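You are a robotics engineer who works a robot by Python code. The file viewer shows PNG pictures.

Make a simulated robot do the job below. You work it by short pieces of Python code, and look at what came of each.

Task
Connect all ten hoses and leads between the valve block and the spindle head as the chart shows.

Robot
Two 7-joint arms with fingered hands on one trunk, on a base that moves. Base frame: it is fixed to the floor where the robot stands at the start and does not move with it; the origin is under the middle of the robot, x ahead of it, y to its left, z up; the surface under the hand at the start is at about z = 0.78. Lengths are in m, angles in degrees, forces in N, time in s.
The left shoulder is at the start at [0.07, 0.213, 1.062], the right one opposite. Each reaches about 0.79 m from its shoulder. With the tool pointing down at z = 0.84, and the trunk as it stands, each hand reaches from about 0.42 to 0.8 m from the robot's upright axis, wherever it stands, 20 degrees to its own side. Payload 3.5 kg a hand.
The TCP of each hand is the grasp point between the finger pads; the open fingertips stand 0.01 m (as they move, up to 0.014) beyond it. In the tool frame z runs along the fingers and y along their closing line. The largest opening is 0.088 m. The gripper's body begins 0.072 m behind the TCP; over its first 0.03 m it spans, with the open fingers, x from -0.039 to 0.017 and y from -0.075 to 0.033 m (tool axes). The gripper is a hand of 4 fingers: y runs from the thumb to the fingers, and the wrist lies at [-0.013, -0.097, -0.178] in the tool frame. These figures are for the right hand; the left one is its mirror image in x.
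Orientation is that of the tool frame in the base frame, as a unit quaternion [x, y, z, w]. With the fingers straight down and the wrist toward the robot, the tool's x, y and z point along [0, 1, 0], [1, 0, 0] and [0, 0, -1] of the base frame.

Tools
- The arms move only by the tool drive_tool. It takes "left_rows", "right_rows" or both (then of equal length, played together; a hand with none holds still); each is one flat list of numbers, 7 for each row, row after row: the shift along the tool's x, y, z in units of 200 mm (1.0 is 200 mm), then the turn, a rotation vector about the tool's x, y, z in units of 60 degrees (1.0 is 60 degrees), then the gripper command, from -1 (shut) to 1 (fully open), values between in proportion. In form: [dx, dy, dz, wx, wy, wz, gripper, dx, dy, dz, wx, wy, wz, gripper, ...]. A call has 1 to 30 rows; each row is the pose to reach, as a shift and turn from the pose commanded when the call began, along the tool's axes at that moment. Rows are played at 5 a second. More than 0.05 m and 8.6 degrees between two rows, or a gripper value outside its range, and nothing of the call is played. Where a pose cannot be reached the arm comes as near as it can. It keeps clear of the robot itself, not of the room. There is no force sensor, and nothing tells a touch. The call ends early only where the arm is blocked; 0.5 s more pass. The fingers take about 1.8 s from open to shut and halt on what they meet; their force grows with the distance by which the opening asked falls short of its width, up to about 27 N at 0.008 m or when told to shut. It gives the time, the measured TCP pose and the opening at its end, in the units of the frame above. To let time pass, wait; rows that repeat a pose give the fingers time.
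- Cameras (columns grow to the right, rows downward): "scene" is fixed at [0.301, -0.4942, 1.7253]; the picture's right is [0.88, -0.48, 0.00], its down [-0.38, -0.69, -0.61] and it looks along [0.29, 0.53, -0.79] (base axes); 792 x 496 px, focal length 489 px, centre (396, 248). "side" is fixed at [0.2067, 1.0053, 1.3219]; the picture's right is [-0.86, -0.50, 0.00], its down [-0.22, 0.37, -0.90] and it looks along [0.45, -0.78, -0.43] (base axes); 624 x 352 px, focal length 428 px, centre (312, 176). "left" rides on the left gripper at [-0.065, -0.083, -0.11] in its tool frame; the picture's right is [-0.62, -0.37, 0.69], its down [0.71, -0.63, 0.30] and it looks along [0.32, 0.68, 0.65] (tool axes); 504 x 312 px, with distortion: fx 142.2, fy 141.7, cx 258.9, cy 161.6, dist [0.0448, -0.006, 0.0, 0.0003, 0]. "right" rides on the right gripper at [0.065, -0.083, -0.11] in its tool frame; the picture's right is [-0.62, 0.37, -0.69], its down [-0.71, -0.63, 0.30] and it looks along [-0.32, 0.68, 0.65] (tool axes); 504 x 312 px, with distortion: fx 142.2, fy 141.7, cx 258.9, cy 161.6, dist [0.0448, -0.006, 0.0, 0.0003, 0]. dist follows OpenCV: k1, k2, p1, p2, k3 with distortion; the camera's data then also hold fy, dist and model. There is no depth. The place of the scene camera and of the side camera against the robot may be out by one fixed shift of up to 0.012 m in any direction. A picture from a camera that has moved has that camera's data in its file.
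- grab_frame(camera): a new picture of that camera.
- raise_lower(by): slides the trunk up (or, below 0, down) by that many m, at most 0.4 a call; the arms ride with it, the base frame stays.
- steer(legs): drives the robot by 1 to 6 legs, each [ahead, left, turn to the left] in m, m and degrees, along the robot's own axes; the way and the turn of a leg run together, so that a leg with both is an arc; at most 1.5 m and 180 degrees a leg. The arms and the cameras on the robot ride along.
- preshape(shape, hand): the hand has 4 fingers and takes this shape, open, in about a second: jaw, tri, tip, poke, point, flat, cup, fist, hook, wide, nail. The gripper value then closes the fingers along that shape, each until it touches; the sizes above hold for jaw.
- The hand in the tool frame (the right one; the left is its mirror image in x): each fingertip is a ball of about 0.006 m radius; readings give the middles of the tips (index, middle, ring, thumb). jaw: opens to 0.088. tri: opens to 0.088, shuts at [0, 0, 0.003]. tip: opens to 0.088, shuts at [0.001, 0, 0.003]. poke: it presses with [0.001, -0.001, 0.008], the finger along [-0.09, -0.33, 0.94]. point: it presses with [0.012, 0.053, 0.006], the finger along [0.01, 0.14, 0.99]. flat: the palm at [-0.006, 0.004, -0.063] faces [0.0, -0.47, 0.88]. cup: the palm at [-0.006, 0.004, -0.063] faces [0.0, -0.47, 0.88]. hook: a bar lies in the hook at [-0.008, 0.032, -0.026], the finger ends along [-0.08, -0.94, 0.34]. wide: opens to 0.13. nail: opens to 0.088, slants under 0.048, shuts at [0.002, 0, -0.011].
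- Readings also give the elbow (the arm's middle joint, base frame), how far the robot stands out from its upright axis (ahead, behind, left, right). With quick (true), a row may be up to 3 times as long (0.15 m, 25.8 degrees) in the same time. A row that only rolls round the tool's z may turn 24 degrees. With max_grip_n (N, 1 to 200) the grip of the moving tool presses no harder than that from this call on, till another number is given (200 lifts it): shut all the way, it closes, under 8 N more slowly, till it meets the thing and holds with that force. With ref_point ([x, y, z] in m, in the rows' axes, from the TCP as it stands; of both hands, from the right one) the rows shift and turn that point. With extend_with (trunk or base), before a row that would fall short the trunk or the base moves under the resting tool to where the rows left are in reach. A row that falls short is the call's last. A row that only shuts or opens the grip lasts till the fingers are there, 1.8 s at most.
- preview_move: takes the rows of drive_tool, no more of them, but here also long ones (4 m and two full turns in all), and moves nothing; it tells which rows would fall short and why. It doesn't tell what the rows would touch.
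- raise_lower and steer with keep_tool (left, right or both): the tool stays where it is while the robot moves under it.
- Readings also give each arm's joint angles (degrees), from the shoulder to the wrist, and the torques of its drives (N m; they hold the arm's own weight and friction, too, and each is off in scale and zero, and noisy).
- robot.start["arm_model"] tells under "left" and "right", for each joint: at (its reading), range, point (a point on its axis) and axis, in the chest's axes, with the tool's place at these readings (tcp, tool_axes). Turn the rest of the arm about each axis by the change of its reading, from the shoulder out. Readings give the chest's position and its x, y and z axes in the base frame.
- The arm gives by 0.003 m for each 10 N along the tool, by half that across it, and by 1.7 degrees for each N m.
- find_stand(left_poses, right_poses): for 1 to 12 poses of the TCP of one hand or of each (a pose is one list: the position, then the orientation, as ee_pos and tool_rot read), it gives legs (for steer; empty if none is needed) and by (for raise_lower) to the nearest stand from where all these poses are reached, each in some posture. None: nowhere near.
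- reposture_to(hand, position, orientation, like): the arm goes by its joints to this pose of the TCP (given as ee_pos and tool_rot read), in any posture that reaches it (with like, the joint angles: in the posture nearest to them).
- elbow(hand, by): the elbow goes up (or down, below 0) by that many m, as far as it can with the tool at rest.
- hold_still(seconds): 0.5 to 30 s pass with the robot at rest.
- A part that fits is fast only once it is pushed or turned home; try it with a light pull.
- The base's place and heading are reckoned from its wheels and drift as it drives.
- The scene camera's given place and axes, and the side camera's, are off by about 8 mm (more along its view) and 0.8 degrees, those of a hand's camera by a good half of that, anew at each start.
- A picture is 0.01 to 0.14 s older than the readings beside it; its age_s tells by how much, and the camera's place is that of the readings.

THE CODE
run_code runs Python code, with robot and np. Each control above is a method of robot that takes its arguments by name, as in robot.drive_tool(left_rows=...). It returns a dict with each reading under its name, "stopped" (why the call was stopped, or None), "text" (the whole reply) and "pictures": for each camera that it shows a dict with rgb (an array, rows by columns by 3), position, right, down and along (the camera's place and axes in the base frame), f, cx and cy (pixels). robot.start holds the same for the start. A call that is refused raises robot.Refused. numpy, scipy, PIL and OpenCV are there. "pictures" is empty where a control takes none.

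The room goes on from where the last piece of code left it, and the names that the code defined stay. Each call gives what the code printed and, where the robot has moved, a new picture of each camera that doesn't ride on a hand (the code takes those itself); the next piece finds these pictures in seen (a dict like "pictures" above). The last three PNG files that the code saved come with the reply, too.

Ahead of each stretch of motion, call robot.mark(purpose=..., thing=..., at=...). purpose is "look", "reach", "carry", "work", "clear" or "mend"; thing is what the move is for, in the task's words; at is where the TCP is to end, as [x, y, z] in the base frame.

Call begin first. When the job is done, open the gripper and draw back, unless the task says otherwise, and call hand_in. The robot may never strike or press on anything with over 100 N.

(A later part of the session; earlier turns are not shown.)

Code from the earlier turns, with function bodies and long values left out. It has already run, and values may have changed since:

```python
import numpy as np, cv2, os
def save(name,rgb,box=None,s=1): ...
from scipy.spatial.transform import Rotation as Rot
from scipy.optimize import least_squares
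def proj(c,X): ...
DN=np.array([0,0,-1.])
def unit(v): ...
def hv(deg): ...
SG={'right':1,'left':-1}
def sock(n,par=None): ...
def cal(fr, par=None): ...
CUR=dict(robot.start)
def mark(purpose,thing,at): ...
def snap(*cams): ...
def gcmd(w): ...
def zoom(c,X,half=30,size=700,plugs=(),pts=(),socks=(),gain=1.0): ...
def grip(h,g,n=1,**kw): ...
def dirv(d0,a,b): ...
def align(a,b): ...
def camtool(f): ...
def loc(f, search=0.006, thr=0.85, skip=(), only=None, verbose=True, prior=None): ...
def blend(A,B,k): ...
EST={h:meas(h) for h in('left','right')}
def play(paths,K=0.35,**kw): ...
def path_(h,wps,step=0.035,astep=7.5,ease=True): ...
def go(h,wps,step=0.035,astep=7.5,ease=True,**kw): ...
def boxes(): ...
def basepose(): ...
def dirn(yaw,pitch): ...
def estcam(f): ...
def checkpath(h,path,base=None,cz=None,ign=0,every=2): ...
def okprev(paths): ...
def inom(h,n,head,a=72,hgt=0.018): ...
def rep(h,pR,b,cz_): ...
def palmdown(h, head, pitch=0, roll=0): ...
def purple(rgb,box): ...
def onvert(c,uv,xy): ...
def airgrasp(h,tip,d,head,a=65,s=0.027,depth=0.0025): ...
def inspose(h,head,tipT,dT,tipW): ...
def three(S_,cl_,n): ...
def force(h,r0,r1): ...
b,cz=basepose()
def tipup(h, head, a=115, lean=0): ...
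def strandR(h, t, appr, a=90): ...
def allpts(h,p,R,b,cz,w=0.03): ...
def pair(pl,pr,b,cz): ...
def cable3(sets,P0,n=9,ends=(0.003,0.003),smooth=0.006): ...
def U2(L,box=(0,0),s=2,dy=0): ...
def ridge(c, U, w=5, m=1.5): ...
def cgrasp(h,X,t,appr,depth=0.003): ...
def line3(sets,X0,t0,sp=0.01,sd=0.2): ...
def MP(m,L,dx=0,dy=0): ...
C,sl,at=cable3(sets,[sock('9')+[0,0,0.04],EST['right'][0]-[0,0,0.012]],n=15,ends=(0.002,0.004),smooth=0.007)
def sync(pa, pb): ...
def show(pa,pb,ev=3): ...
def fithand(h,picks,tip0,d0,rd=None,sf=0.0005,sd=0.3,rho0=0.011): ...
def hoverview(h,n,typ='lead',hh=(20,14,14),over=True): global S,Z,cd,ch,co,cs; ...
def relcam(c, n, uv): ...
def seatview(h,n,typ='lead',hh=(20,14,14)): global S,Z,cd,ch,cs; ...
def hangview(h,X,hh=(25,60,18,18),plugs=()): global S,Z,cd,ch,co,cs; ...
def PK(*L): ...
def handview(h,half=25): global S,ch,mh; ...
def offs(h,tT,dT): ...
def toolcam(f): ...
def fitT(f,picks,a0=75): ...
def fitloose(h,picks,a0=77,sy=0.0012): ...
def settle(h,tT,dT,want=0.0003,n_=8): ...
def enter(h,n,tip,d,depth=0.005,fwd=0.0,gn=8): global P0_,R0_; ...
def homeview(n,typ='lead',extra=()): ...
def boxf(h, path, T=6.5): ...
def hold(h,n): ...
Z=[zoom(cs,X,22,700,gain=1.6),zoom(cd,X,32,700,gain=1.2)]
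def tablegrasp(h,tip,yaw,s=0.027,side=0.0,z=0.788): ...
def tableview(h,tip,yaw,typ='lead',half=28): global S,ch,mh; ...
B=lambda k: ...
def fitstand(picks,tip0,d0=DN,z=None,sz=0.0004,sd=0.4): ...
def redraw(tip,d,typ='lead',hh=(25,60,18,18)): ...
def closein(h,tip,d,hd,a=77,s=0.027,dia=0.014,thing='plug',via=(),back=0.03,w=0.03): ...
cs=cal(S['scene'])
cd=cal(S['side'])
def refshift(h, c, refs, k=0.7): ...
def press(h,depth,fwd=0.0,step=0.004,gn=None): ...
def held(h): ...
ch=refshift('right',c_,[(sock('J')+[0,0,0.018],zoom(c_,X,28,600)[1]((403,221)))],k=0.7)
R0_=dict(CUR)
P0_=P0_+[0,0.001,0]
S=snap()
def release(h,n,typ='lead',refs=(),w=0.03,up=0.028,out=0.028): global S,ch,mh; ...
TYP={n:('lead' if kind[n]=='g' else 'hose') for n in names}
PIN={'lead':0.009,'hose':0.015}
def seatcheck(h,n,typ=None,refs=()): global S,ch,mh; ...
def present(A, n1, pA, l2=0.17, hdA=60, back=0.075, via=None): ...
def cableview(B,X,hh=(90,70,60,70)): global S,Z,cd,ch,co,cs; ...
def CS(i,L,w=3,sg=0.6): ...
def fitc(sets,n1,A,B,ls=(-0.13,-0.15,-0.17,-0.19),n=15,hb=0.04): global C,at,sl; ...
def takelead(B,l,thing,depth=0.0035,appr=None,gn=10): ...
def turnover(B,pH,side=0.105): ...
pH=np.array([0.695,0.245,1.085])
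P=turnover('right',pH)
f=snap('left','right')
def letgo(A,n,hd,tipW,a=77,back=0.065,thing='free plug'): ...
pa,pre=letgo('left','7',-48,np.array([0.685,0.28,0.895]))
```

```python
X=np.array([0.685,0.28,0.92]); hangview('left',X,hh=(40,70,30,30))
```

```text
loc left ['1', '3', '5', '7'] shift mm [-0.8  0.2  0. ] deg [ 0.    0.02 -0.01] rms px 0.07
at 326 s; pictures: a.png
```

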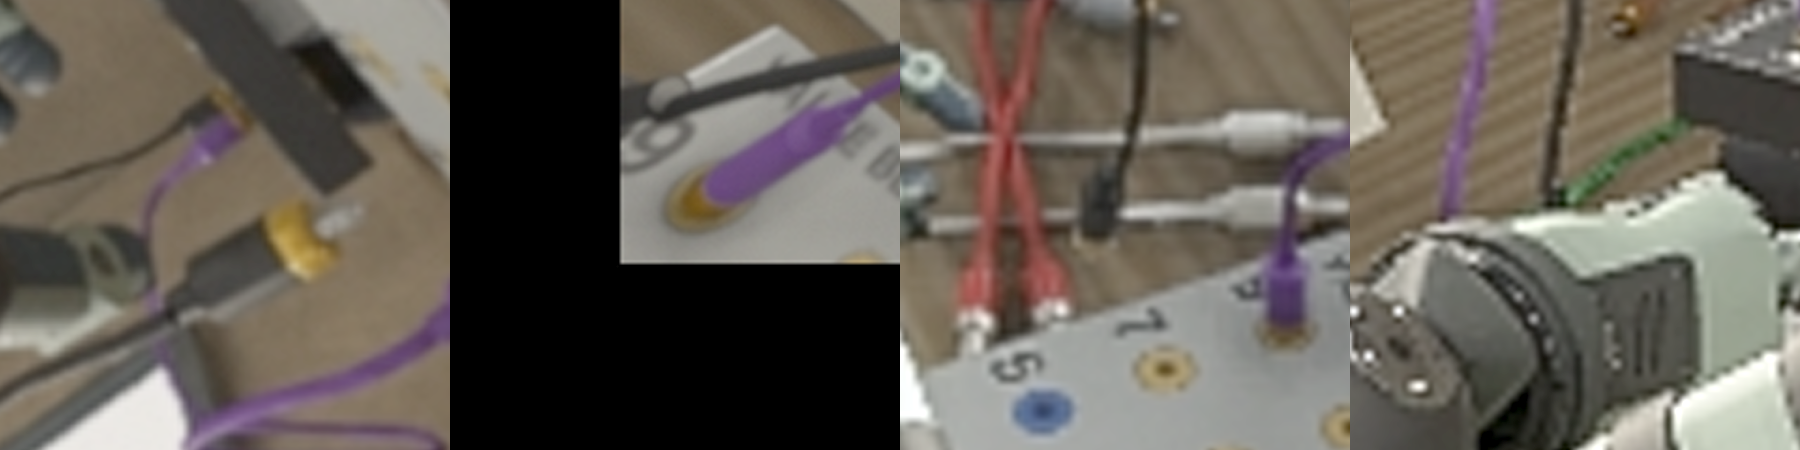

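```python
picks=PK((0,0.0,362,208,0.6),(0,0.009,316,235,0.6),(0,0.016,284,248,0.6),(0,0.038,202,285,0.7),(0,0.047,172,303,0.8),(2,0.038,1104,188,0.7),(2,0.014,1096,230,0.8),(3,None,1554,195,0.5),(1,0.038,672,95,3),(1,None,640,102,3))
tip,d=fitstand(picks,X+[0,0.02,-0.024]); print(EST['right'][0]-tip); redraw(tip,d)
```

```text
res [ 0.  -0.9  1.   0.6 -1.3  1.2 -1.  -0.3  0.2 -0.9 -0.3  0.5 -3.1  0.7 -3.3  3.2 -0.4  3.9 -3.9] sd mm [0.9 2.  0.4] deg [2.8 2.4] tip [0.6883 0.3088 0.8952] d [ 0.029  0.318 -0.948] lean 19
[ 0.0069 -0.0637  0.1898]
at 326 s; pictures: a.png
```

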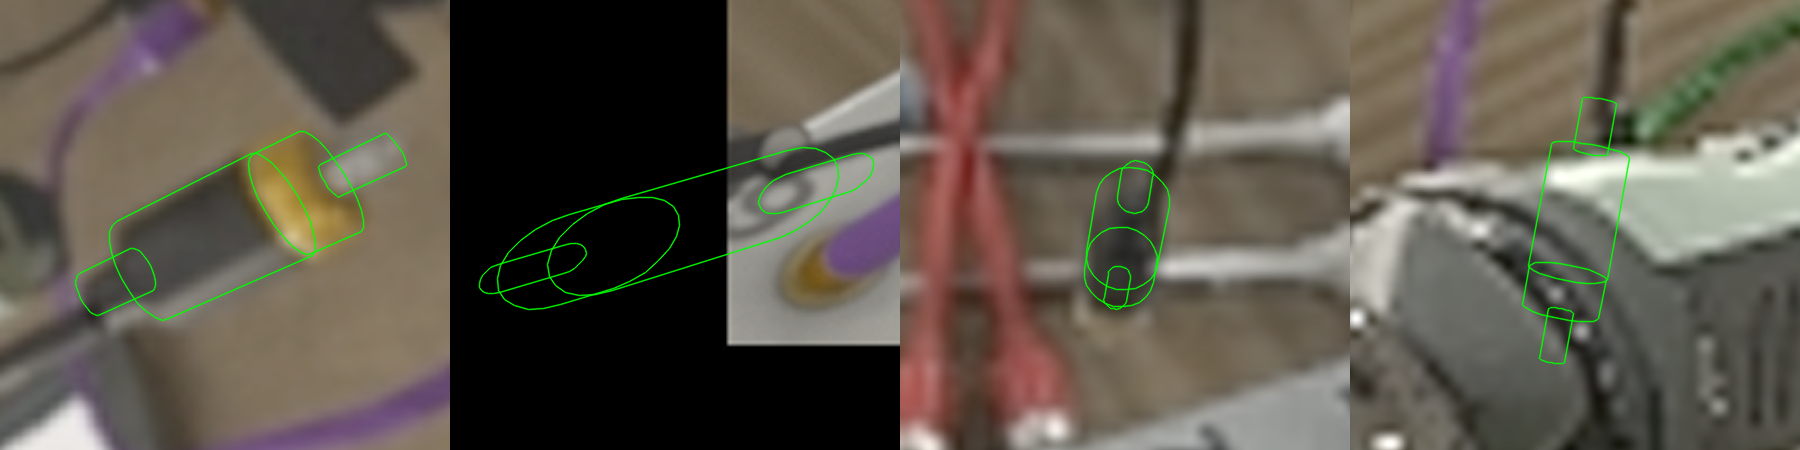

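```python
X=tip-0.024*d
import time
def swing(h,X,n=4,half=30):
    F=[snap(h)[h] for i in range(n)]; save('b.png',np.hstack([zoom(estcam(f),X,half,300,gain=1.4,pts=[X])[0] for f in F]))
time.sleep(2.0); swing('left',X,5)
```

```text
at 330 s; pictures: b.png
```

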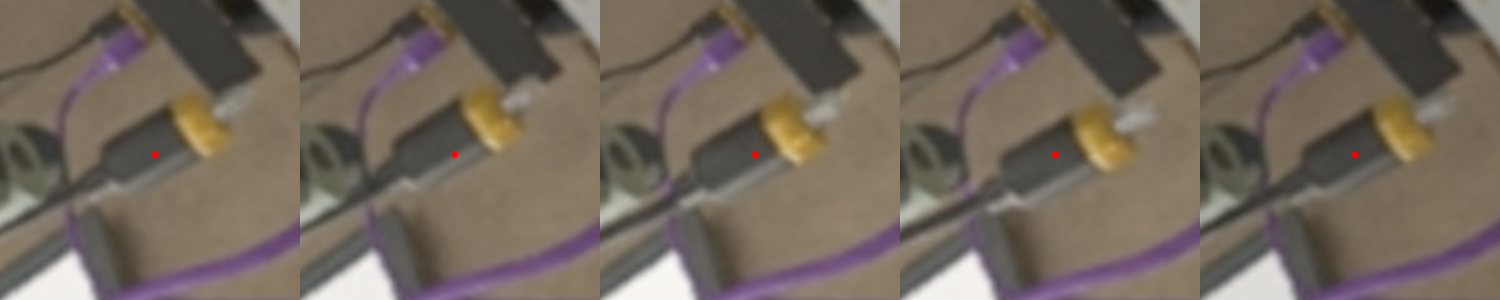

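```python
hangview('left',X,hh=(25,70,18,18))
```

```text
loc left ['1', '3', '5', '7'] shift mm [-0.8  0.1 -0. ] deg [ 0.    0.02 -0.02] rms px 0.03
at 333 s; pictures: a.png
```

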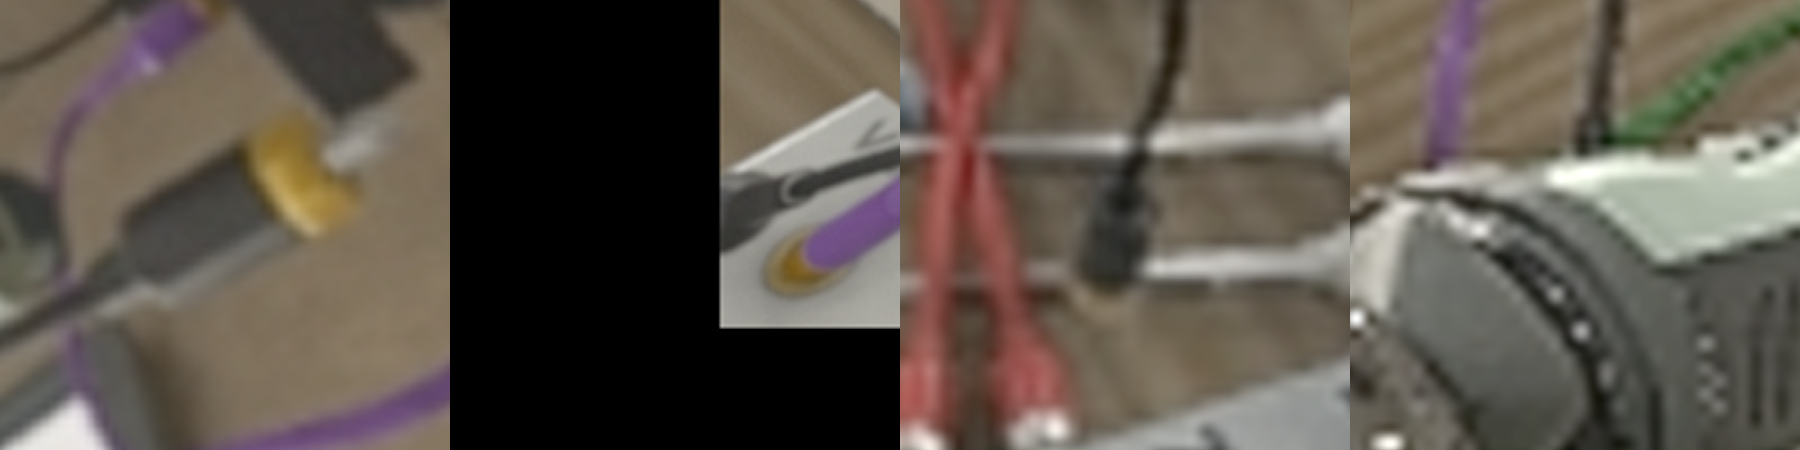

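```python
picks=PK((0,0.0,390,132,0.6),(0,0.009,322,163,0.6),(0,0.016,277,190,0.5),(0,0.038,140,262,0.6),(0,0.047,95,290,0.8),(2,0.038,1122,205,0.6),(2,0.016,1107,275,0.7),(3,None,1594,140,0.5),(1,0.047,795,185,3),(1,0.038,745,205,4))
tip,d=fitstand(picks,tip); EST['left']=blend(EST['left'],camtool(loc(S['left'],prior=EST['left'],thr=0.8,verbose=False)),0.7)
closein('left',tip,d,-48,a=76,thing='free black plug',back=0.028)
```

```text
res [ 0.  -0.  -0.5  0.7  0.   0.2 -0.4  0.1 -0.2 -0.8 -0.2 -0.1 -0.6  0.1 -1.6 -0.3  1.  -0.2 -0.  -0.2] sd mm [0.9 1.9 0.4] deg [2.6 2.2] tip [0.6854 0.31   0.8941] d [-0.004  0.307 -0.952] lean 18
left rows 8 min margin 20 ikerr 0.000 closest 0.043 ('idx1', 'valve', 6)
left at [0.6838 0.3009 0.9216] err mm [ 0.3 -1.3  0.9] deg [-0.2 -0.1 -0.2] open 0.0214 q [ 122   42    3   71  -66  -56 -144] t 335.3
[[-0.0068, 0.016, 0.0025], [0.0074, 0.0148, 0.0028], [0.021, -0.0059, -0.0472], [-0.0001, -0.0145, 0.0026]]
at 336 s; pictures: scene, side, a.png
```

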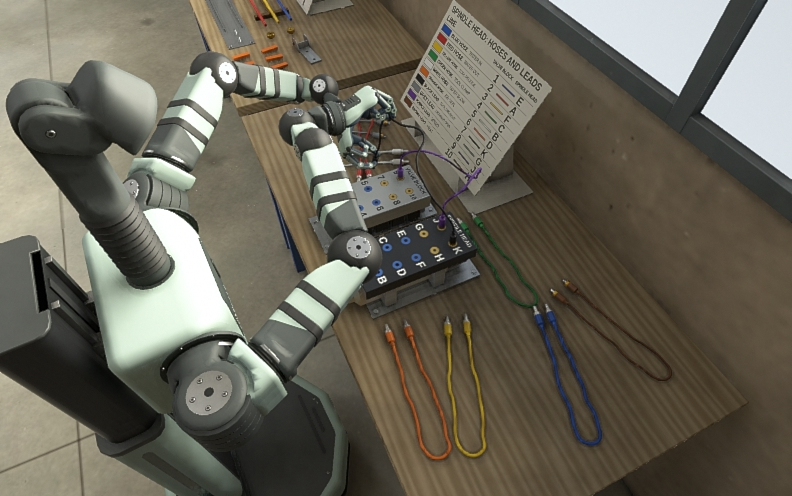

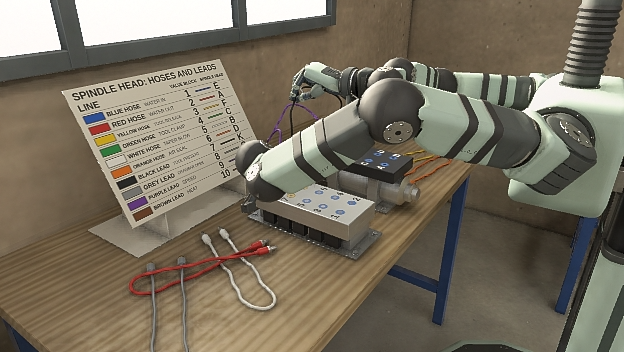

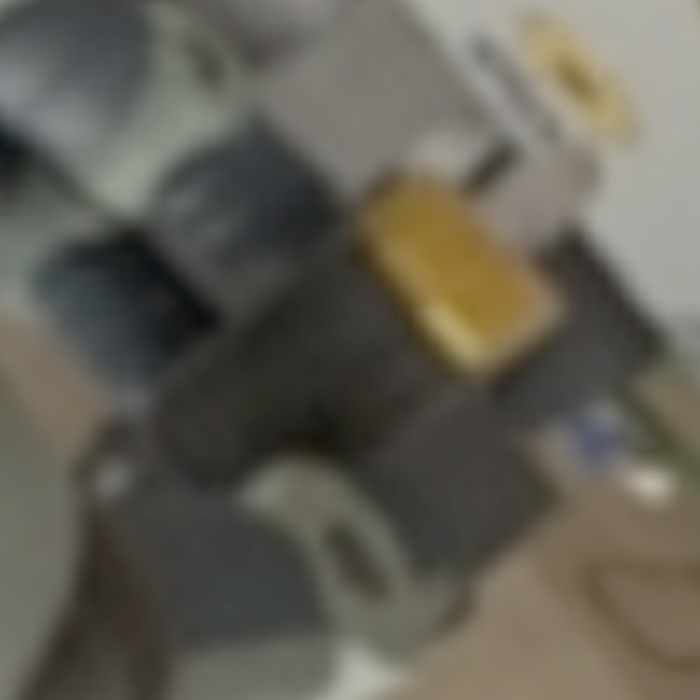

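```python
tT,dT=fitloose('left',[(0.016,mh((413,300)),.4),(0.009,mh((497,242)),.5),(0.0,mh((596,178)),.6)],a0=76,sy=0.0015)
p,R=EST['left']; print('world fit says',(R.T@(tip-p)*1000).round(1),(R.T@d).round(2))
```

```text
res [-0.1  0.4 -0.3 -0.5  0.5  0.  -0.2] tipT [-28.2  -0.2   9.7] a 72 side -1
tips beyond the axis mm [-0.2  4.4  1.7] at s [22.9 36.3 28.7]
world fit says [-26.9  -1.2   8.3] [-0.97 -0.    0.24]
at 336 s; pictures: none, as the robot has not moved
```

```python
def settle(h,tT,dT,want=0.0003,n_=8,s=None):
    p,R=EST[h]; T=np.array([0,-0.012,0.002]); n=unit(np.array([0,0,1.])-dT[2]*dT); sh=(want-(T-tT)@n)*n
    if s is not None: sh=sh+(-(T-tT)@dT-s)*dT
    print('shift mm',(sh*1000).round(1)); mv=np.linalg.norm(sh)>0.0008
    if mv: go(h,[(p+R@sh,R,None)],step=0.004,ease=False,K=0)
    grip(h,-1,n=2,max_grip_n=n_); print(CUR[h+'_fingertips']); return tT-sh*mv
def tohover(h,n,hd,follow,lift=0.0,hgt=0.012,via=None):
    o='left' if h=='right' else 'right'; p,R=EST[h]; pH_,RH_=inspose(h,hd,tT,dT,sock(n)+[0,0,hgt])
    wp=([(p+0.1*(pH_-p)*[1,1,0]+[0,0,lift],None,None)] if lift else [])+([(np.array(via),None,None)] if via is not None else [])+[(pH_,RH_,None)]
    P={h:path_(h,wp,step=0.011,astep=5),o:path_(o,[(EST[o][0]+follow,None,None)],step=0.011)}; P['left'],P['right']=sync(P['left'],P['right'])
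    print(rep(h,(pH_-[0,0,hgt+PIN[TYP[n]]+0.003],RH_),*basepose())); mark('carry','plug to socket '+n,pH_)
    if okprev(P): play(P)
    hoverview(h,n,TYP[n])
tT=0.6*tT+0.4*(R.T@(tip-p)); dT=unit(0.6*dT+0.4*(R.T@d))
tT=settle('left',tT,dT,s=0.0273)
tohover('left','7',-48,np.array([0.006,-0.022,-0.036]))
```

```text
shift mm [-1.3 -0.  -0.2]
left at [0.6847 0.3022 0.9189] err mm [ 1.5 -0.2 -1.1] deg [-0.2 -0.  -0.2] open 0.0179 q [ 122   42    3   71  -66  -56 -144] t 337.2
left open 0.0081 tips [[-0.0078, 0.0099, 0.0046], [0.0004, -0.0125, 0.0028]] t 339.2
[[-0.0078, 0.0099, 0.0046], [0.0072, 0.0106, 0.0031], [0.021, -0.0057, -0.0529], [0.0004, -0.0125, 0.0028]]
m24 0.019 th/9
left at [0.6946 0.2736 0.9001] err mm [ 2.2 -0.2 -0.2] deg [ 0.  -0.2  0.3] open 0.0086 q [  96   49   37   60  -69  -64 -136] t 341.5
right at [0.702  0.2228 1.0499] err mm [ 0.8 -0.3  0.9] deg [ 0.1  0.1 -0. ] open 0.0002 q [ 88 -14 104  78  23  93 -91] t 341.5
no sockets seen
[[-0.0064, 0.0108, 0.0029], [0.0072, 0.0106, 0.0031], [0.0204, -0.0032, -0.0544], [0.0004, -0.0125, 0.0028]]
at 342 s; pictures: scene, side, a.png
```

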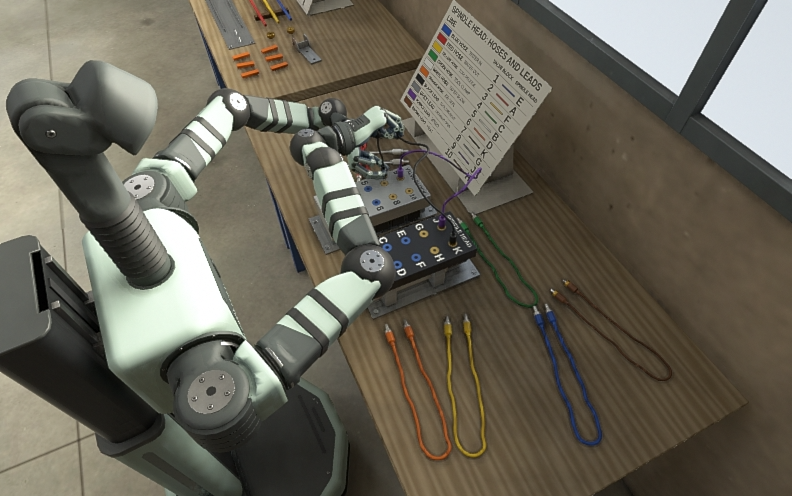

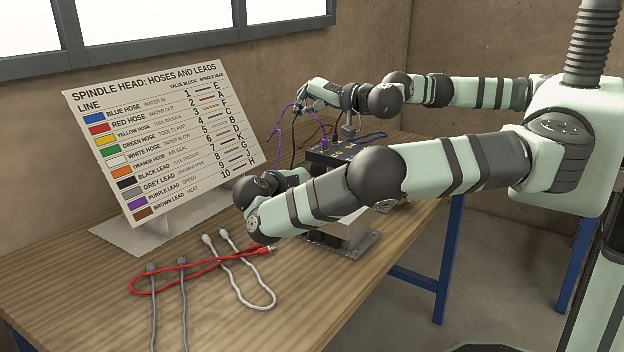

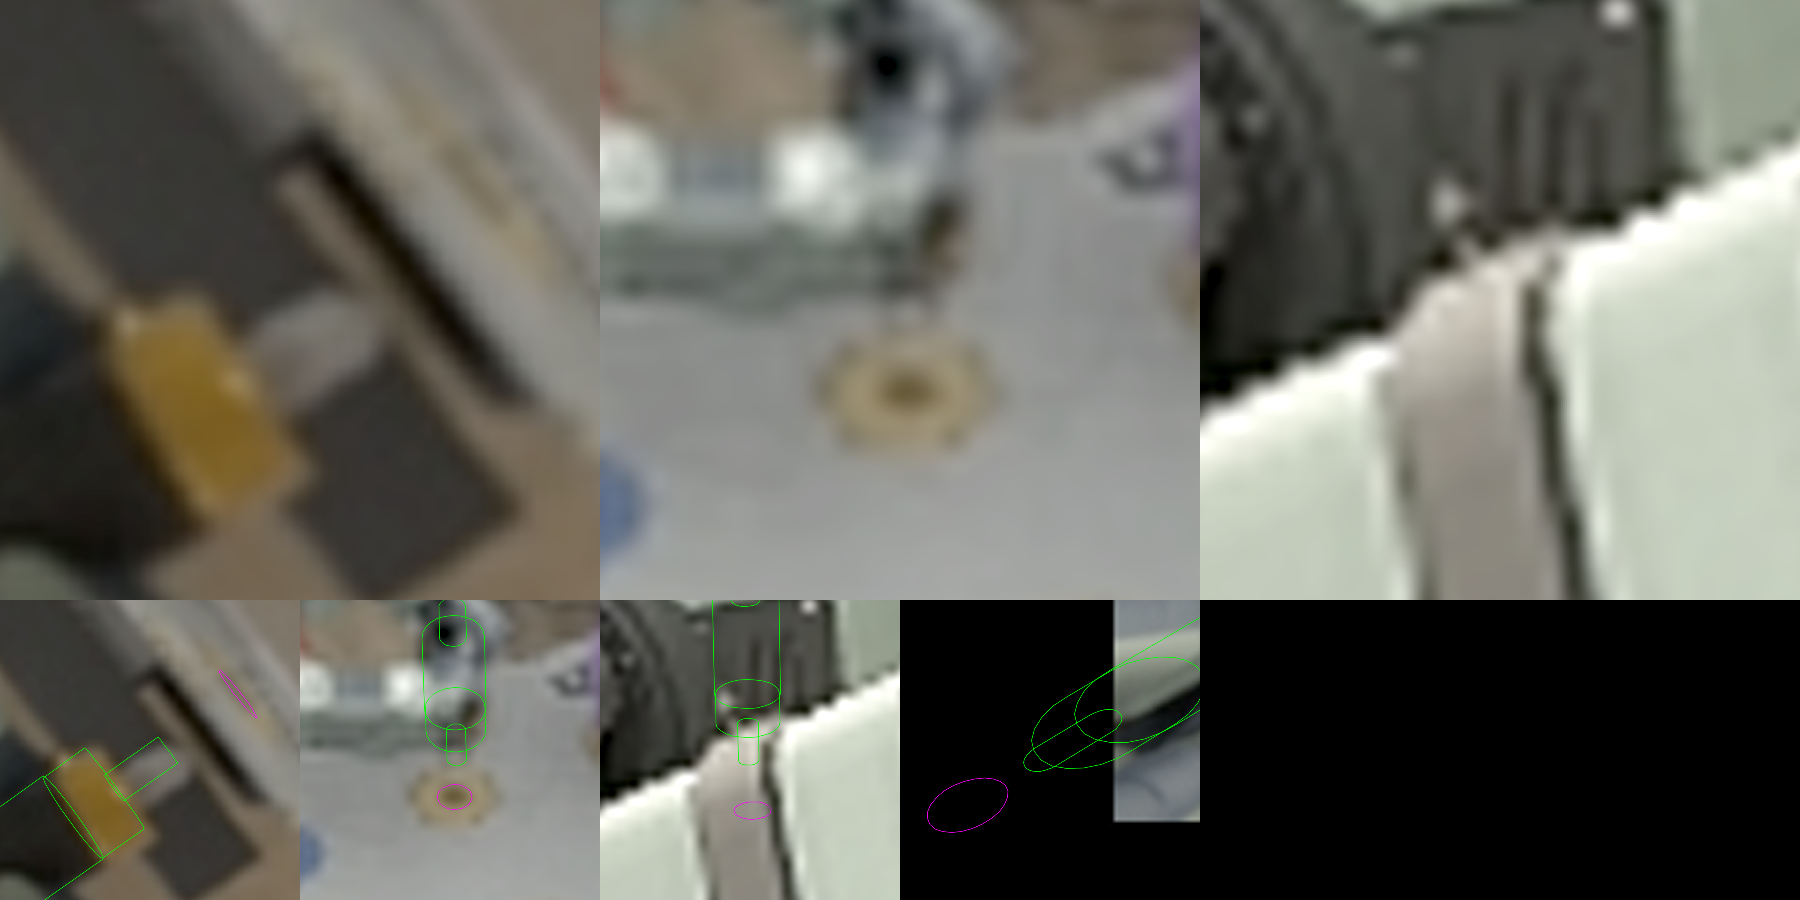

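```python
def HP(*L):
    C_=(ch,cs,cd); return [(C_[i],s,Z[i][1]((x-600*i,y)),sg) for i,s,x,y,sg in L]
def hoverfit(h,n,picks):
    global tip,d,tT,dT
    p,R=EST[h]; tip,d,tT,dT=fithand(h,picks,p+R@tT,R@dT,rho0=0.011 if TYP[n]=='lead' else 0.0115); print('offset mm',((tip-sock(n))*1000).round(1)); offs(h,tT,dT)
ch=refshift('left',estcam(S['left']),[(sock('7'),Z[0][1]((476,189)))]); cs=relcam(cs,'7',Z[1][1]((308,392)))
hoverfit('left','7',HP((0,0.016,152,432,.4),(0,0.009,255,378,.4),(0,0.0,368,312,.4),(1,None,922,305,.5),(1,None,888,62,.5)))
```

```text
ref shift mm [-0.2 -0.  -0. ]
res [-0.1  0.   0.2  1.5 -0.1 -0.9  0.3 -0.4  0.1  0.4  0.4] rho 0.0120 sd mm [0.4 1.8 0.2] deg [2.  2.6]
tipT [-27.4  -2.9   9.6] a 71 side -4 tip [0.696  0.2744 0.8712] d [ 0.087  0.005 -0.996]
offset mm [ 2.4  1.5 10.9]
tips beyond the axis mm [1.  5.6 2.5] at s [23.1 35.8 27.7]
at 342 s; pictures: none, as the robot has not moved
```

```python
def enter(h,n,tip,d,depth=0.006,fwd=0.0,gn=8,k=0.9):
    global R0_,P0_
    p,R=EST[h]; Q=align(d,DN); Q=Rot.from_rotvec(k*Rot.from_matrix(Q).as_rotvec()).as_matrix(); R2=Q@R; tT_=R.T@(tip-p)
    P0_=sock(n)-R2@tT_; R0_=dict(CUR); f=unit(R2[:,2]*[1,1,0])
    mark('work','plug into socket '+n,P0_-[0,0,PIN[TYP[n]]])
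    go(h,[(P0_+[0,0,0.003],R2,None),(P0_-[0,0,depth]+fwd*f,R2,None)],step=0.0045,astep=3,ease=False,K=0,max_grip_n=gn)
    F=force(h,R0_,CUR)[0]; print('force',F,(np.array(CUR[h+'_fingertips'])[[0,1,3]]*1000).round(1).tolist()); return F
def ease(F,k=0.0005):
    global P0_
    P0_=P0_-np.clip(k*F*[1,1,0],-0.002,0.002)
F=enter('left','7',tip-[0,0.0003,0],d)
S=snap(); homeview('7',extra=[(estcam(S['left']),22,1.4)])
```

```text
left at [0.6931 0.2722 0.885 ] err mm [ 0.1 -0.5  1.5] deg [ 0.1 -0.2 -0.1] open 0.0086 q [  91   48   44   57  -67  -68 -133] t 342.8
force [ 0.   1.7 -4.2] [[-6.4, 10.8, 2.9], [7.2, 10.6, 3.1], [2.4, -11.5, 2.0]]
at 343 s; pictures: scene, side
```

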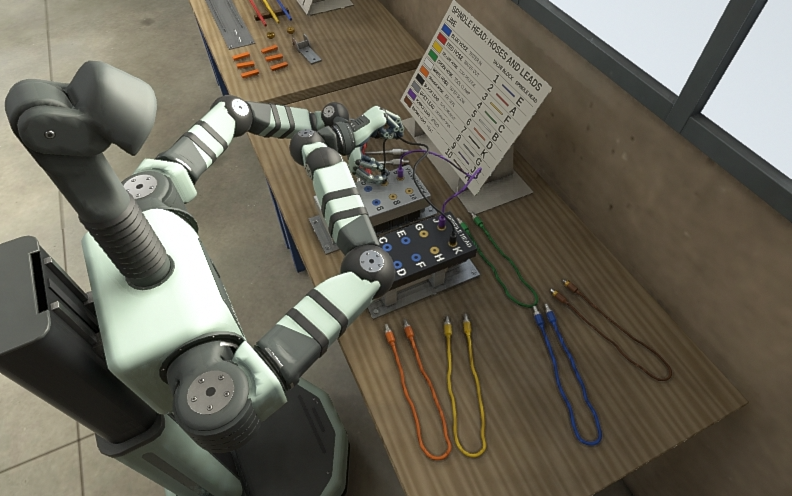

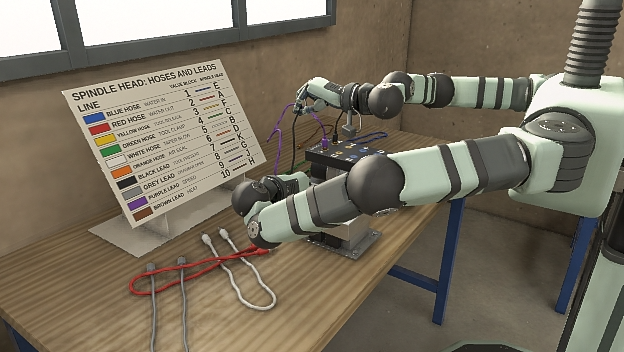

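```python
def pushhome(h,n,F,stages=(0.013,0.0235),gn=17,pull=0.0055):
    ease(F); F,dep=press(h,stages[0],gn=gn)
    for s_ in stages[1:]:
        if not held(h) or -F[2]>14: return F
        ease(F); F,dep=press(h,s_)
    if held(h) and dep[2]>PIN[TYP[n]]*1000+1.5 and pull: press(h,pull,step=0.006)
    return F
def homeview(n,h=None):
    typ=TYP[n]; home=[(sock(n)-[0,0,PIN[typ]],DN,typ)]; X=sock(n)+[0,0,0.015]
    CC=[(cal(S['scene']),16,1.7),(cal(S['side']),14,1.3)]+([(estcam(S[h]),24,1.4)] if h else [])
    save('a.png',np.hstack([zoom(c,X,k,300,gain=g,plugs=pl)[0] for c,k,g in CC for pl in ((),home)]))
F=pushhome('left','7',F,gn=16); S=snap(); homeview('7','left')
```

```text
cmd 13 force [ 0.1  3.8 -9.1] depth [-1.   1.6  7.8] open 0.008 [[-8.4, 9.2, 2.8], [7.2, 11.0, 2.4], [2.6, -11.5, 1.6]] t 343.5
cmd 24 force [-6.   5.2 -9.7] depth [-2.5  2.3 16.6] open 0.0061 [[-6.3, 6.6, 2.7], [7.0, 5.6, 1.7], [3.1, -8.8, 1.9]] t 344.7
at 345 s; pictures: scene, side, a.png
```

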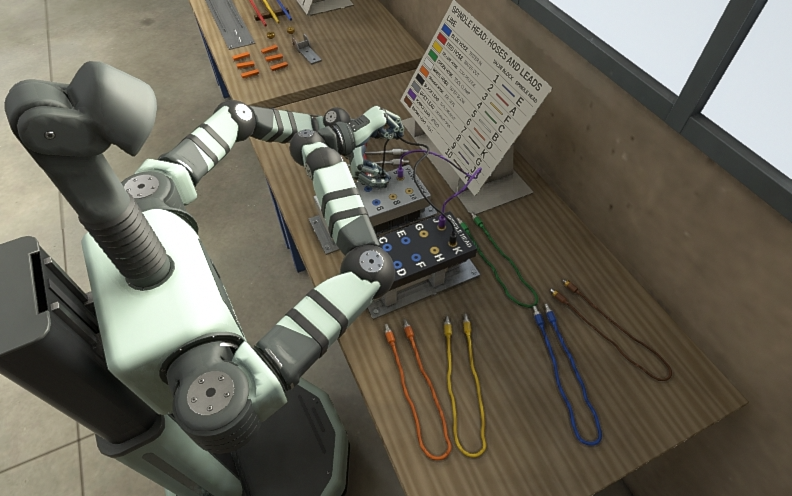

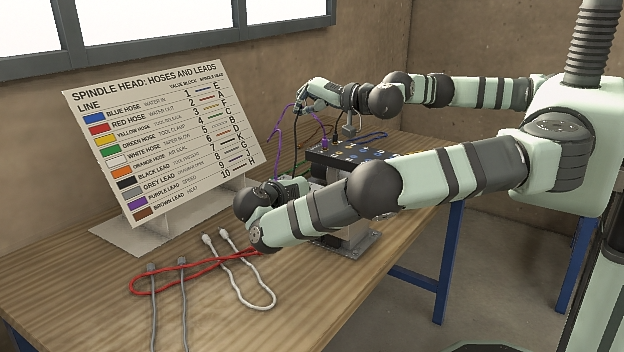

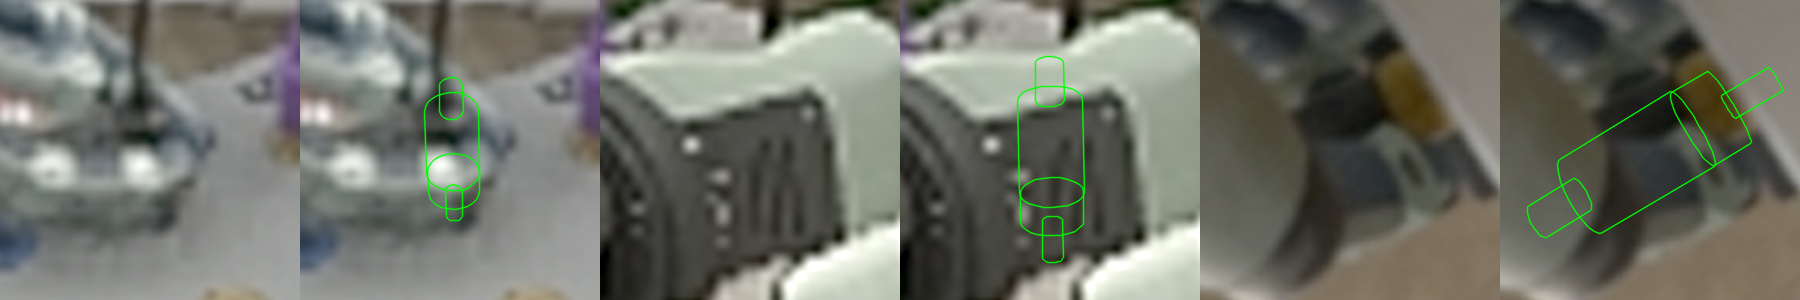

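```python
p,R=EST['left']; EST['left']=(p,R)
mark('clear','black plug at valve socket 7',p-0.03*hv(-48)+[0,0,0.035])
go('left',[(p+[0,0,0.008],R,gcmd(0.016)),(p+[0,0,0.012],R,gcmd(0.03))],step=0.005,ease=False,K=0)
p,R=EST['left']; go('left',[(p-0.034*hv(-48)+[0,0,0.026],R,None)],step=0.014); seatcheck('left','7',refs='9')
```

```text
left at [0.6936 0.2697 0.8788] err mm [ 0.7 -0.2  0.7] deg [ 0.1 -0.   0.1] open 0.0295 q [  90   48   43   57  -67  -67 -134] t 345.9
left at [0.6713 0.2946 0.9046] err mm [ 1.1 -0.6  0.6] deg [0.  0.  0.1] open 0.0299 q [  98   53   36   63  -70  -68 -131] t 347.3
no sockets seen
at 347 s; pictures: scene, side, a.png
```

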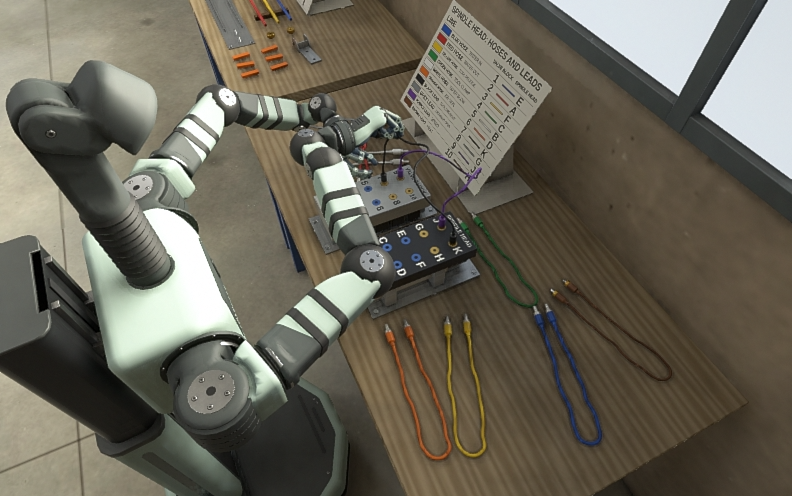

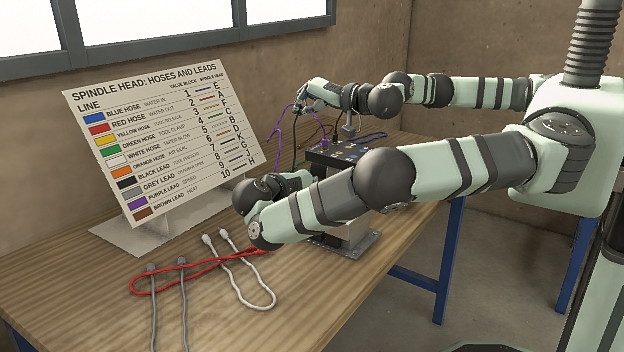

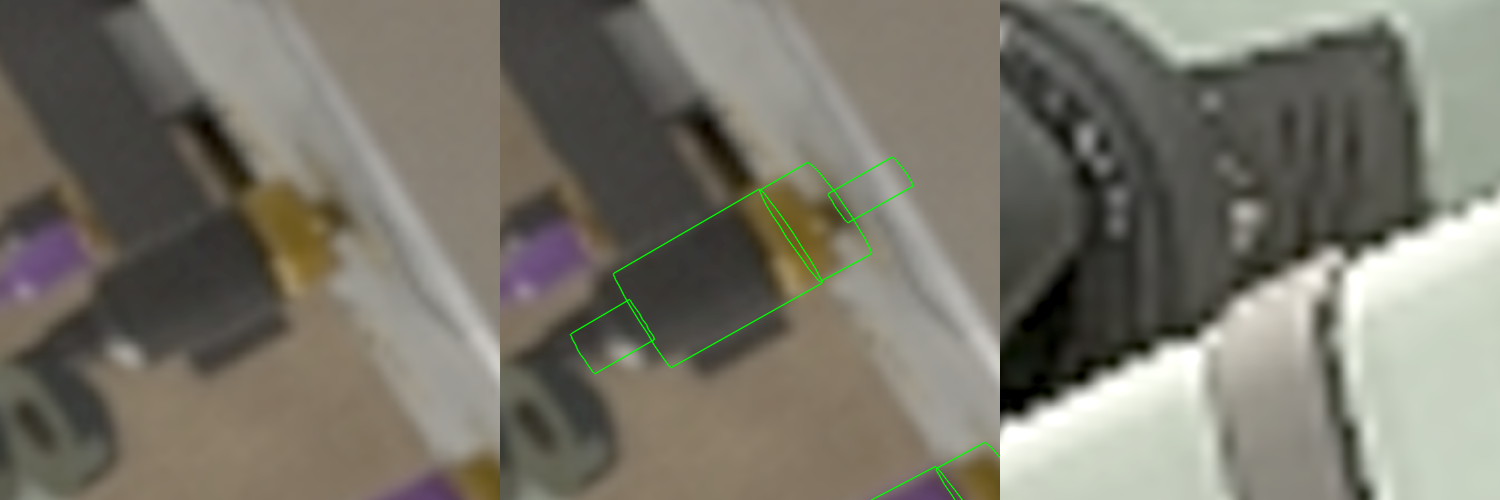

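```python
tip,d=fitstand([(ch,0.016,mh((262,250)),.5),(ch,0.009,mh((312,225)),.6),(ch,0.038,mh((118,322)),.7),(ch,None,mh((60,350)),.6)],sock('7')-[0,0,0.005],sd=0.06) if 0 else (None,None)
def fitsocketed(n,picks):
    def mk(x): d=dirv(DN,x[1],x[2]); return sock(n)+x[0]*d,d
    def res(x):
        tip,d=mk(x); r=[x[1]/0.07,x[2]/0.07]
        for c,s,uv,sg in picks:
            if s is not None: r+=list((proj(c,tip-s*d)[0]-uv)/sg)
            else:
                a,b=proj(c,np.array([tip,tip-0.04*d])); t=unit(b-a); r.append(((uv-a)@[-t[1],t[0]])/sg)
        return np.array(r)
    s=least_squares(res,[0.005,0,0],x_scale=[.001,.03,.03]); tip,d=mk(s.x); print('depth mm %.1f'%(s.x[0]*1000),'d',d.round(3),'res',s.fun[2:].round(1)); return tip,d,s.x[0]
ch=refshift('left',estcam(S['left']),[(sock('7'),mh((339,211)))])
tip,d,dp=fitsocketed('7',[(ch,0.016,mh((262,250)),.5),(ch,0.009,mh((312,225)),.6),(ch,0.038,mh((118,322)),.7),(ch,None,mh((60,350)),.6)])
save('a.png',np.hstack([zoom(c,sock('7')+[0,0,0.015],k,500,gain=1.6,plugs=[(tip,d,'lead')])[0] for c,k in((ch,28),(cal(S['scene']),14),(estcam(S['right']),50))]))
```

```text
ref shift mm [-0.4 -0.1 -0.1]
depth mm 5.4 d [ 0.039  0.031 -0.999] res [ 0.3 -0.4  0.1 -0.4 -0.9  0.4  0.3]
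at 347 s; pictures: a.png
```

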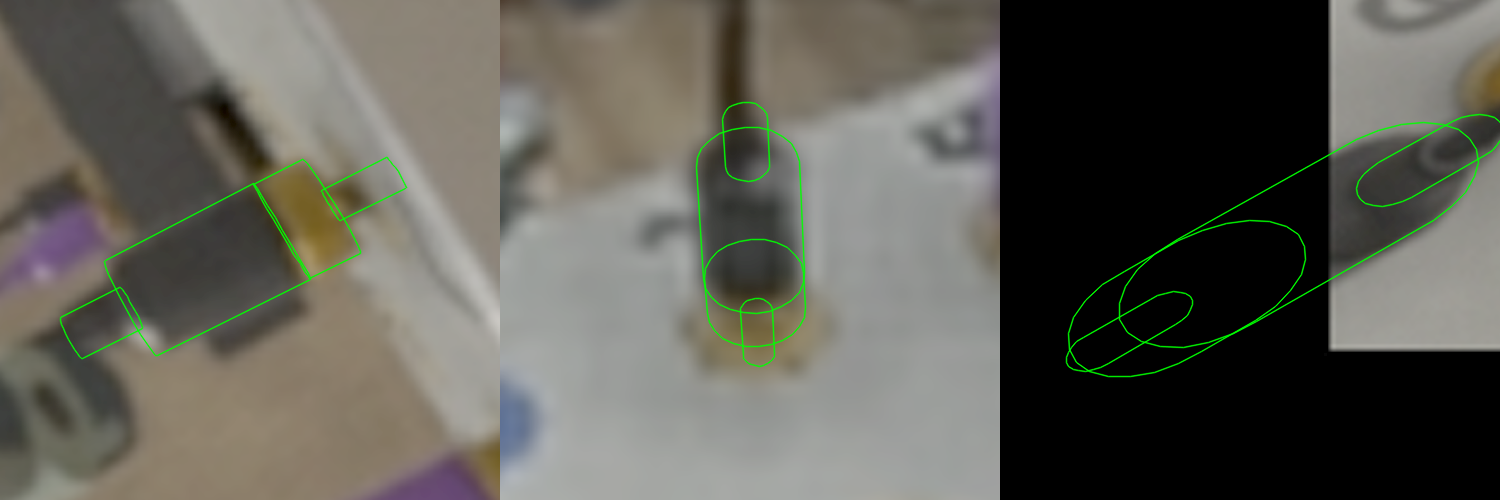

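```python
def regrip(h,n,tip,d,dp,hd,a=79,s=0.0275,gn=16,depth=0.0006):
    global R0_,P0_
    dm=unit(d+DN); pg,Rg=airgrasp(h,sock(n)+dp*dm,dm,hd,a,s,depth); pg=pg+0.001*Rg[:,1]
    mark('mend','plug at socket '+n+', to press it home',pg)
    go(h,[(pg-0.012*hv(hd)+[0,0,0.004],Rg,None),(pg,Rg,gcmd(0.022))],step=0.012,K=0)
    R0_=dict(CUR); grip(h,-1,n=2,max_grip_n=gn); P0_=pg+[0,0,dp]; return press(h,dp+0.007)
F,dep=regrip('left','7',tip,d,dp,-48); handview('left')
```

```text
left at [0.6918 0.2729 0.8832] err mm [ 1.6 -0.   0.2] deg [-0.   0.3 -0. ] open 0.0228 q [  88   49   43   57  -72  -64 -139] t 348.8
left open 0.0076 tips [[-0.0089, 0.0079, 0.004], [0.0, -0.0143, 0.0024]] t 350.5
cmd 12 force [ 1.3  3.2 -6.4] depth [0.1 0.8 8.9] open 0.008 [[-8.6, 7.0, 2.9], [8.3, 6.5, 3.3], [2.6, -14.5, 1.7]] t 351.3
at 351 s; pictures: scene, side, a.png
```

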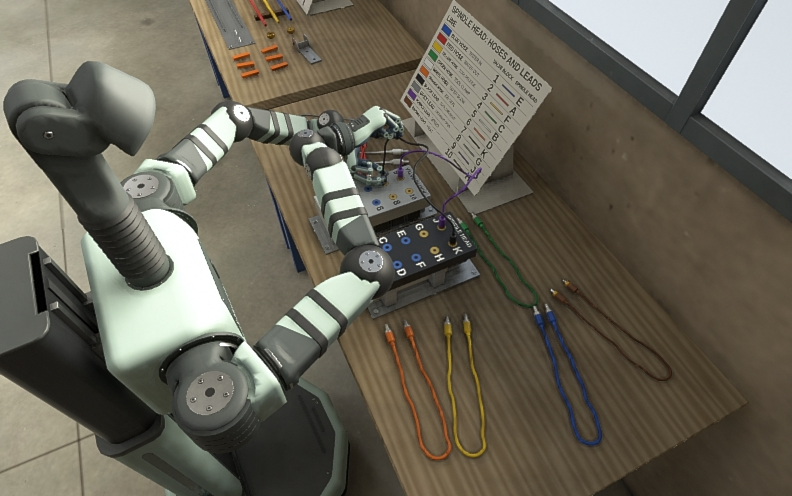

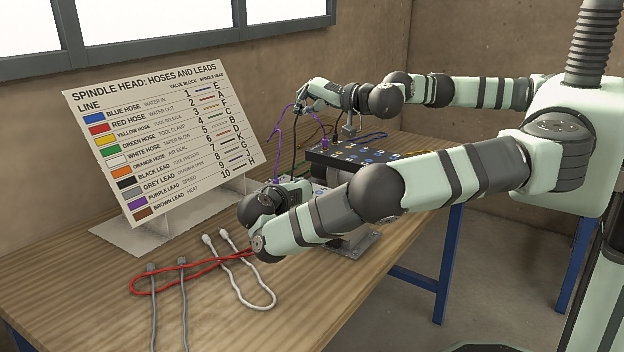

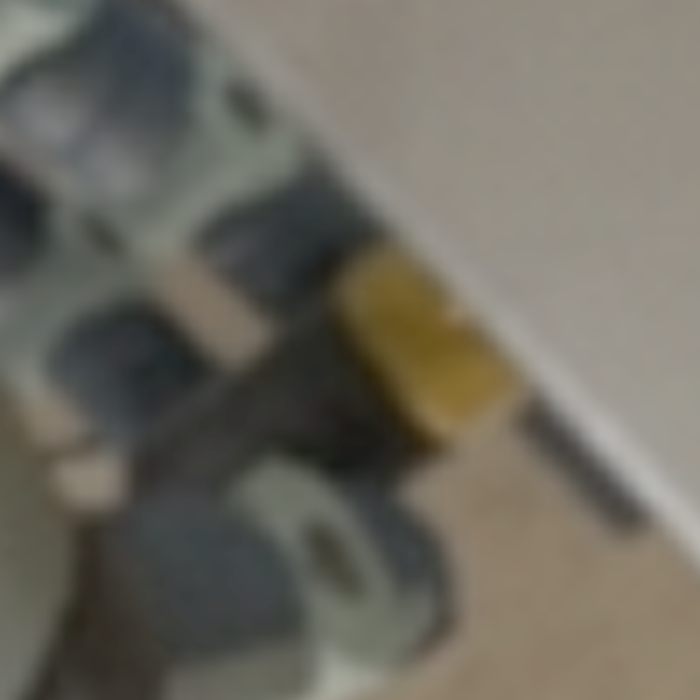

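```python
tT,dT=fitT(S['left'],[(0.016,mh((385,372)),.4),(0.009,mh((470,315)),.6),(0.038,mh((150,525)),1.5)],79)
```

```text
res [ 0.1  0.   0.2  0.4 -0.2 -0.4  0.2 -0.2  0.5] tipT [-24.2  -4.6   7.1] a 75 side -2 beyond [0.1 4.9 1.7] s [16.6 32.8 26.9]
at 351 s; pictures: none, as the robot has not moved
```

```python
F,dep=press('left',0.0215,step=0.005)
handview('left')
```

```text
cmd 22 force [  2.    3.8 -13.2] depth [-0.5  0.9 12.9] open 0.0079 [[-8.6, 7.0, 2.9], [8.3, 6.5, 3.3], [3.0, -14.0, 1.2]] t 352.0
at 352 s; pictures: scene, side, a.png
```

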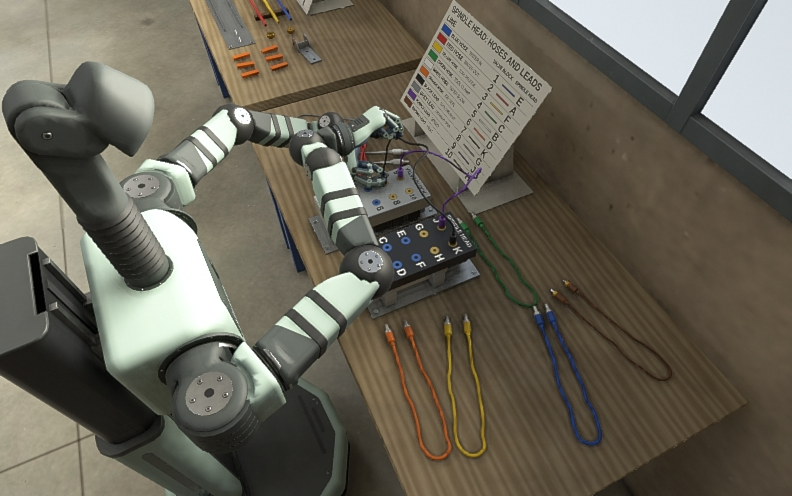

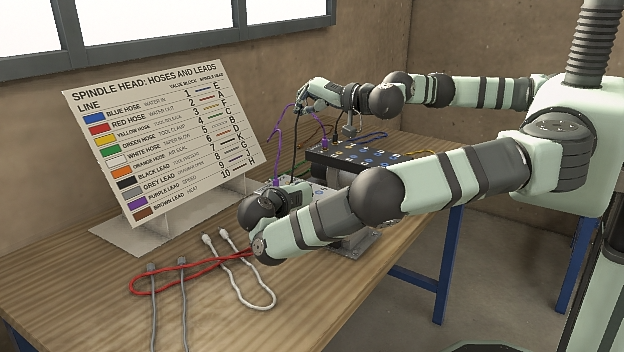

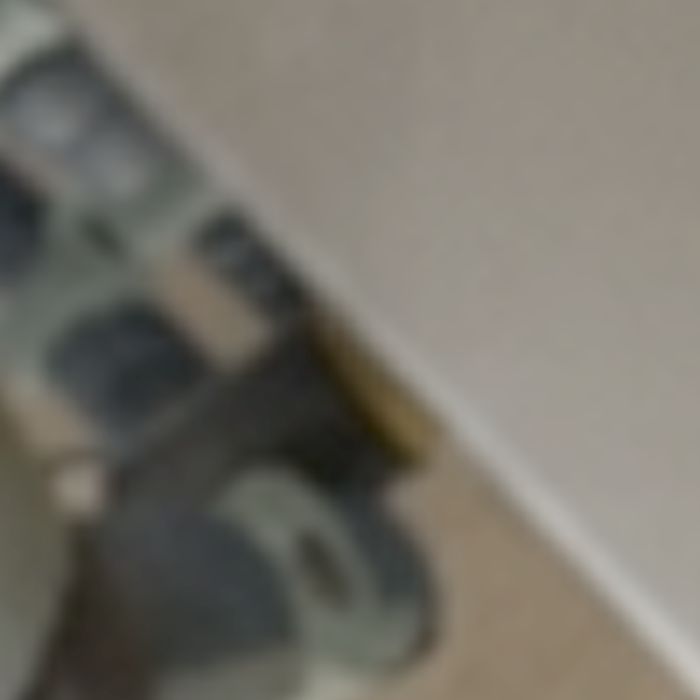

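```python
F,dep=press('left',0.0255,step=0.005,gn=19)
f1=snap('left')['left']
if held('left'): press('left',0.007,step=0.006)
S=snap(); X_=np.array([-0.007,0,0.004])
save('a.png',np.hstack([zoom(toolcam(f),X_,25,600,gain=1.5)[0] for f in (f1,S['left'])]))
```

```text
cmd 26 force [  0.3   5.1 -14.4] depth [-0.8  2.1 16.2] open 0.0067 [[-6.0, 7.3, 3.3], [7.7, 6.6, 3.5], [4.5, -13.3, 2.1]] t 352.7
cmd 7 force [0.2 4.5 8. ] depth [-0.8  0.9 11.2] open 0.0062 [[-10.7, 8.2, 3.9], [11.2, 7.4, 3.2], [1.0, -13.6, 0.9]] t 354.0
at 354 s; pictures: scene, side, a.png
```

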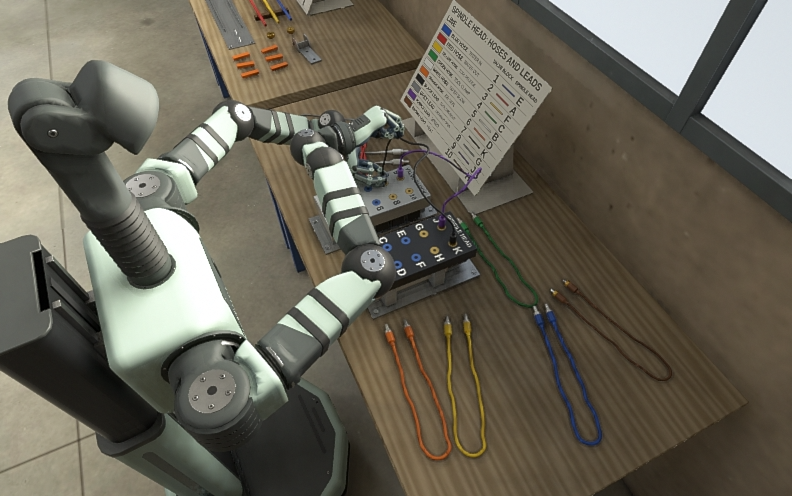

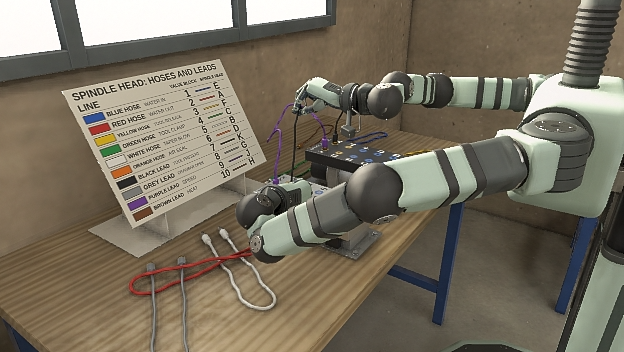

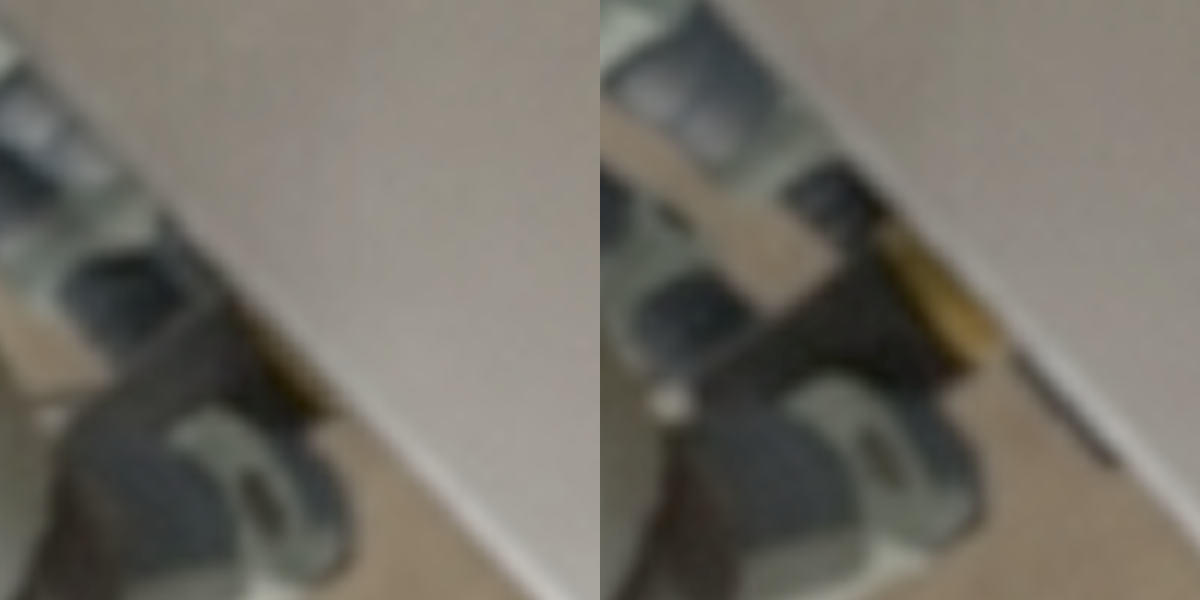

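```python
release('left','7',refs='9',up=0.032,out=0.032)
```

```text
left open 0.0303 tips [[-0.007, 0.0208, 0.0034], [-0.0004, -0.0216, 0.0016]] t 355.4
left at [0.6692 0.2966 0.9129] err mm [-0.3 -0.6 -0.1] deg [ 0.  -0.  -0.1] open 0.0306 q [  97   55   37   66  -68  -66 -143] t 356.7
no sockets seen
at 357 s; pictures: scene, side, a.png
```

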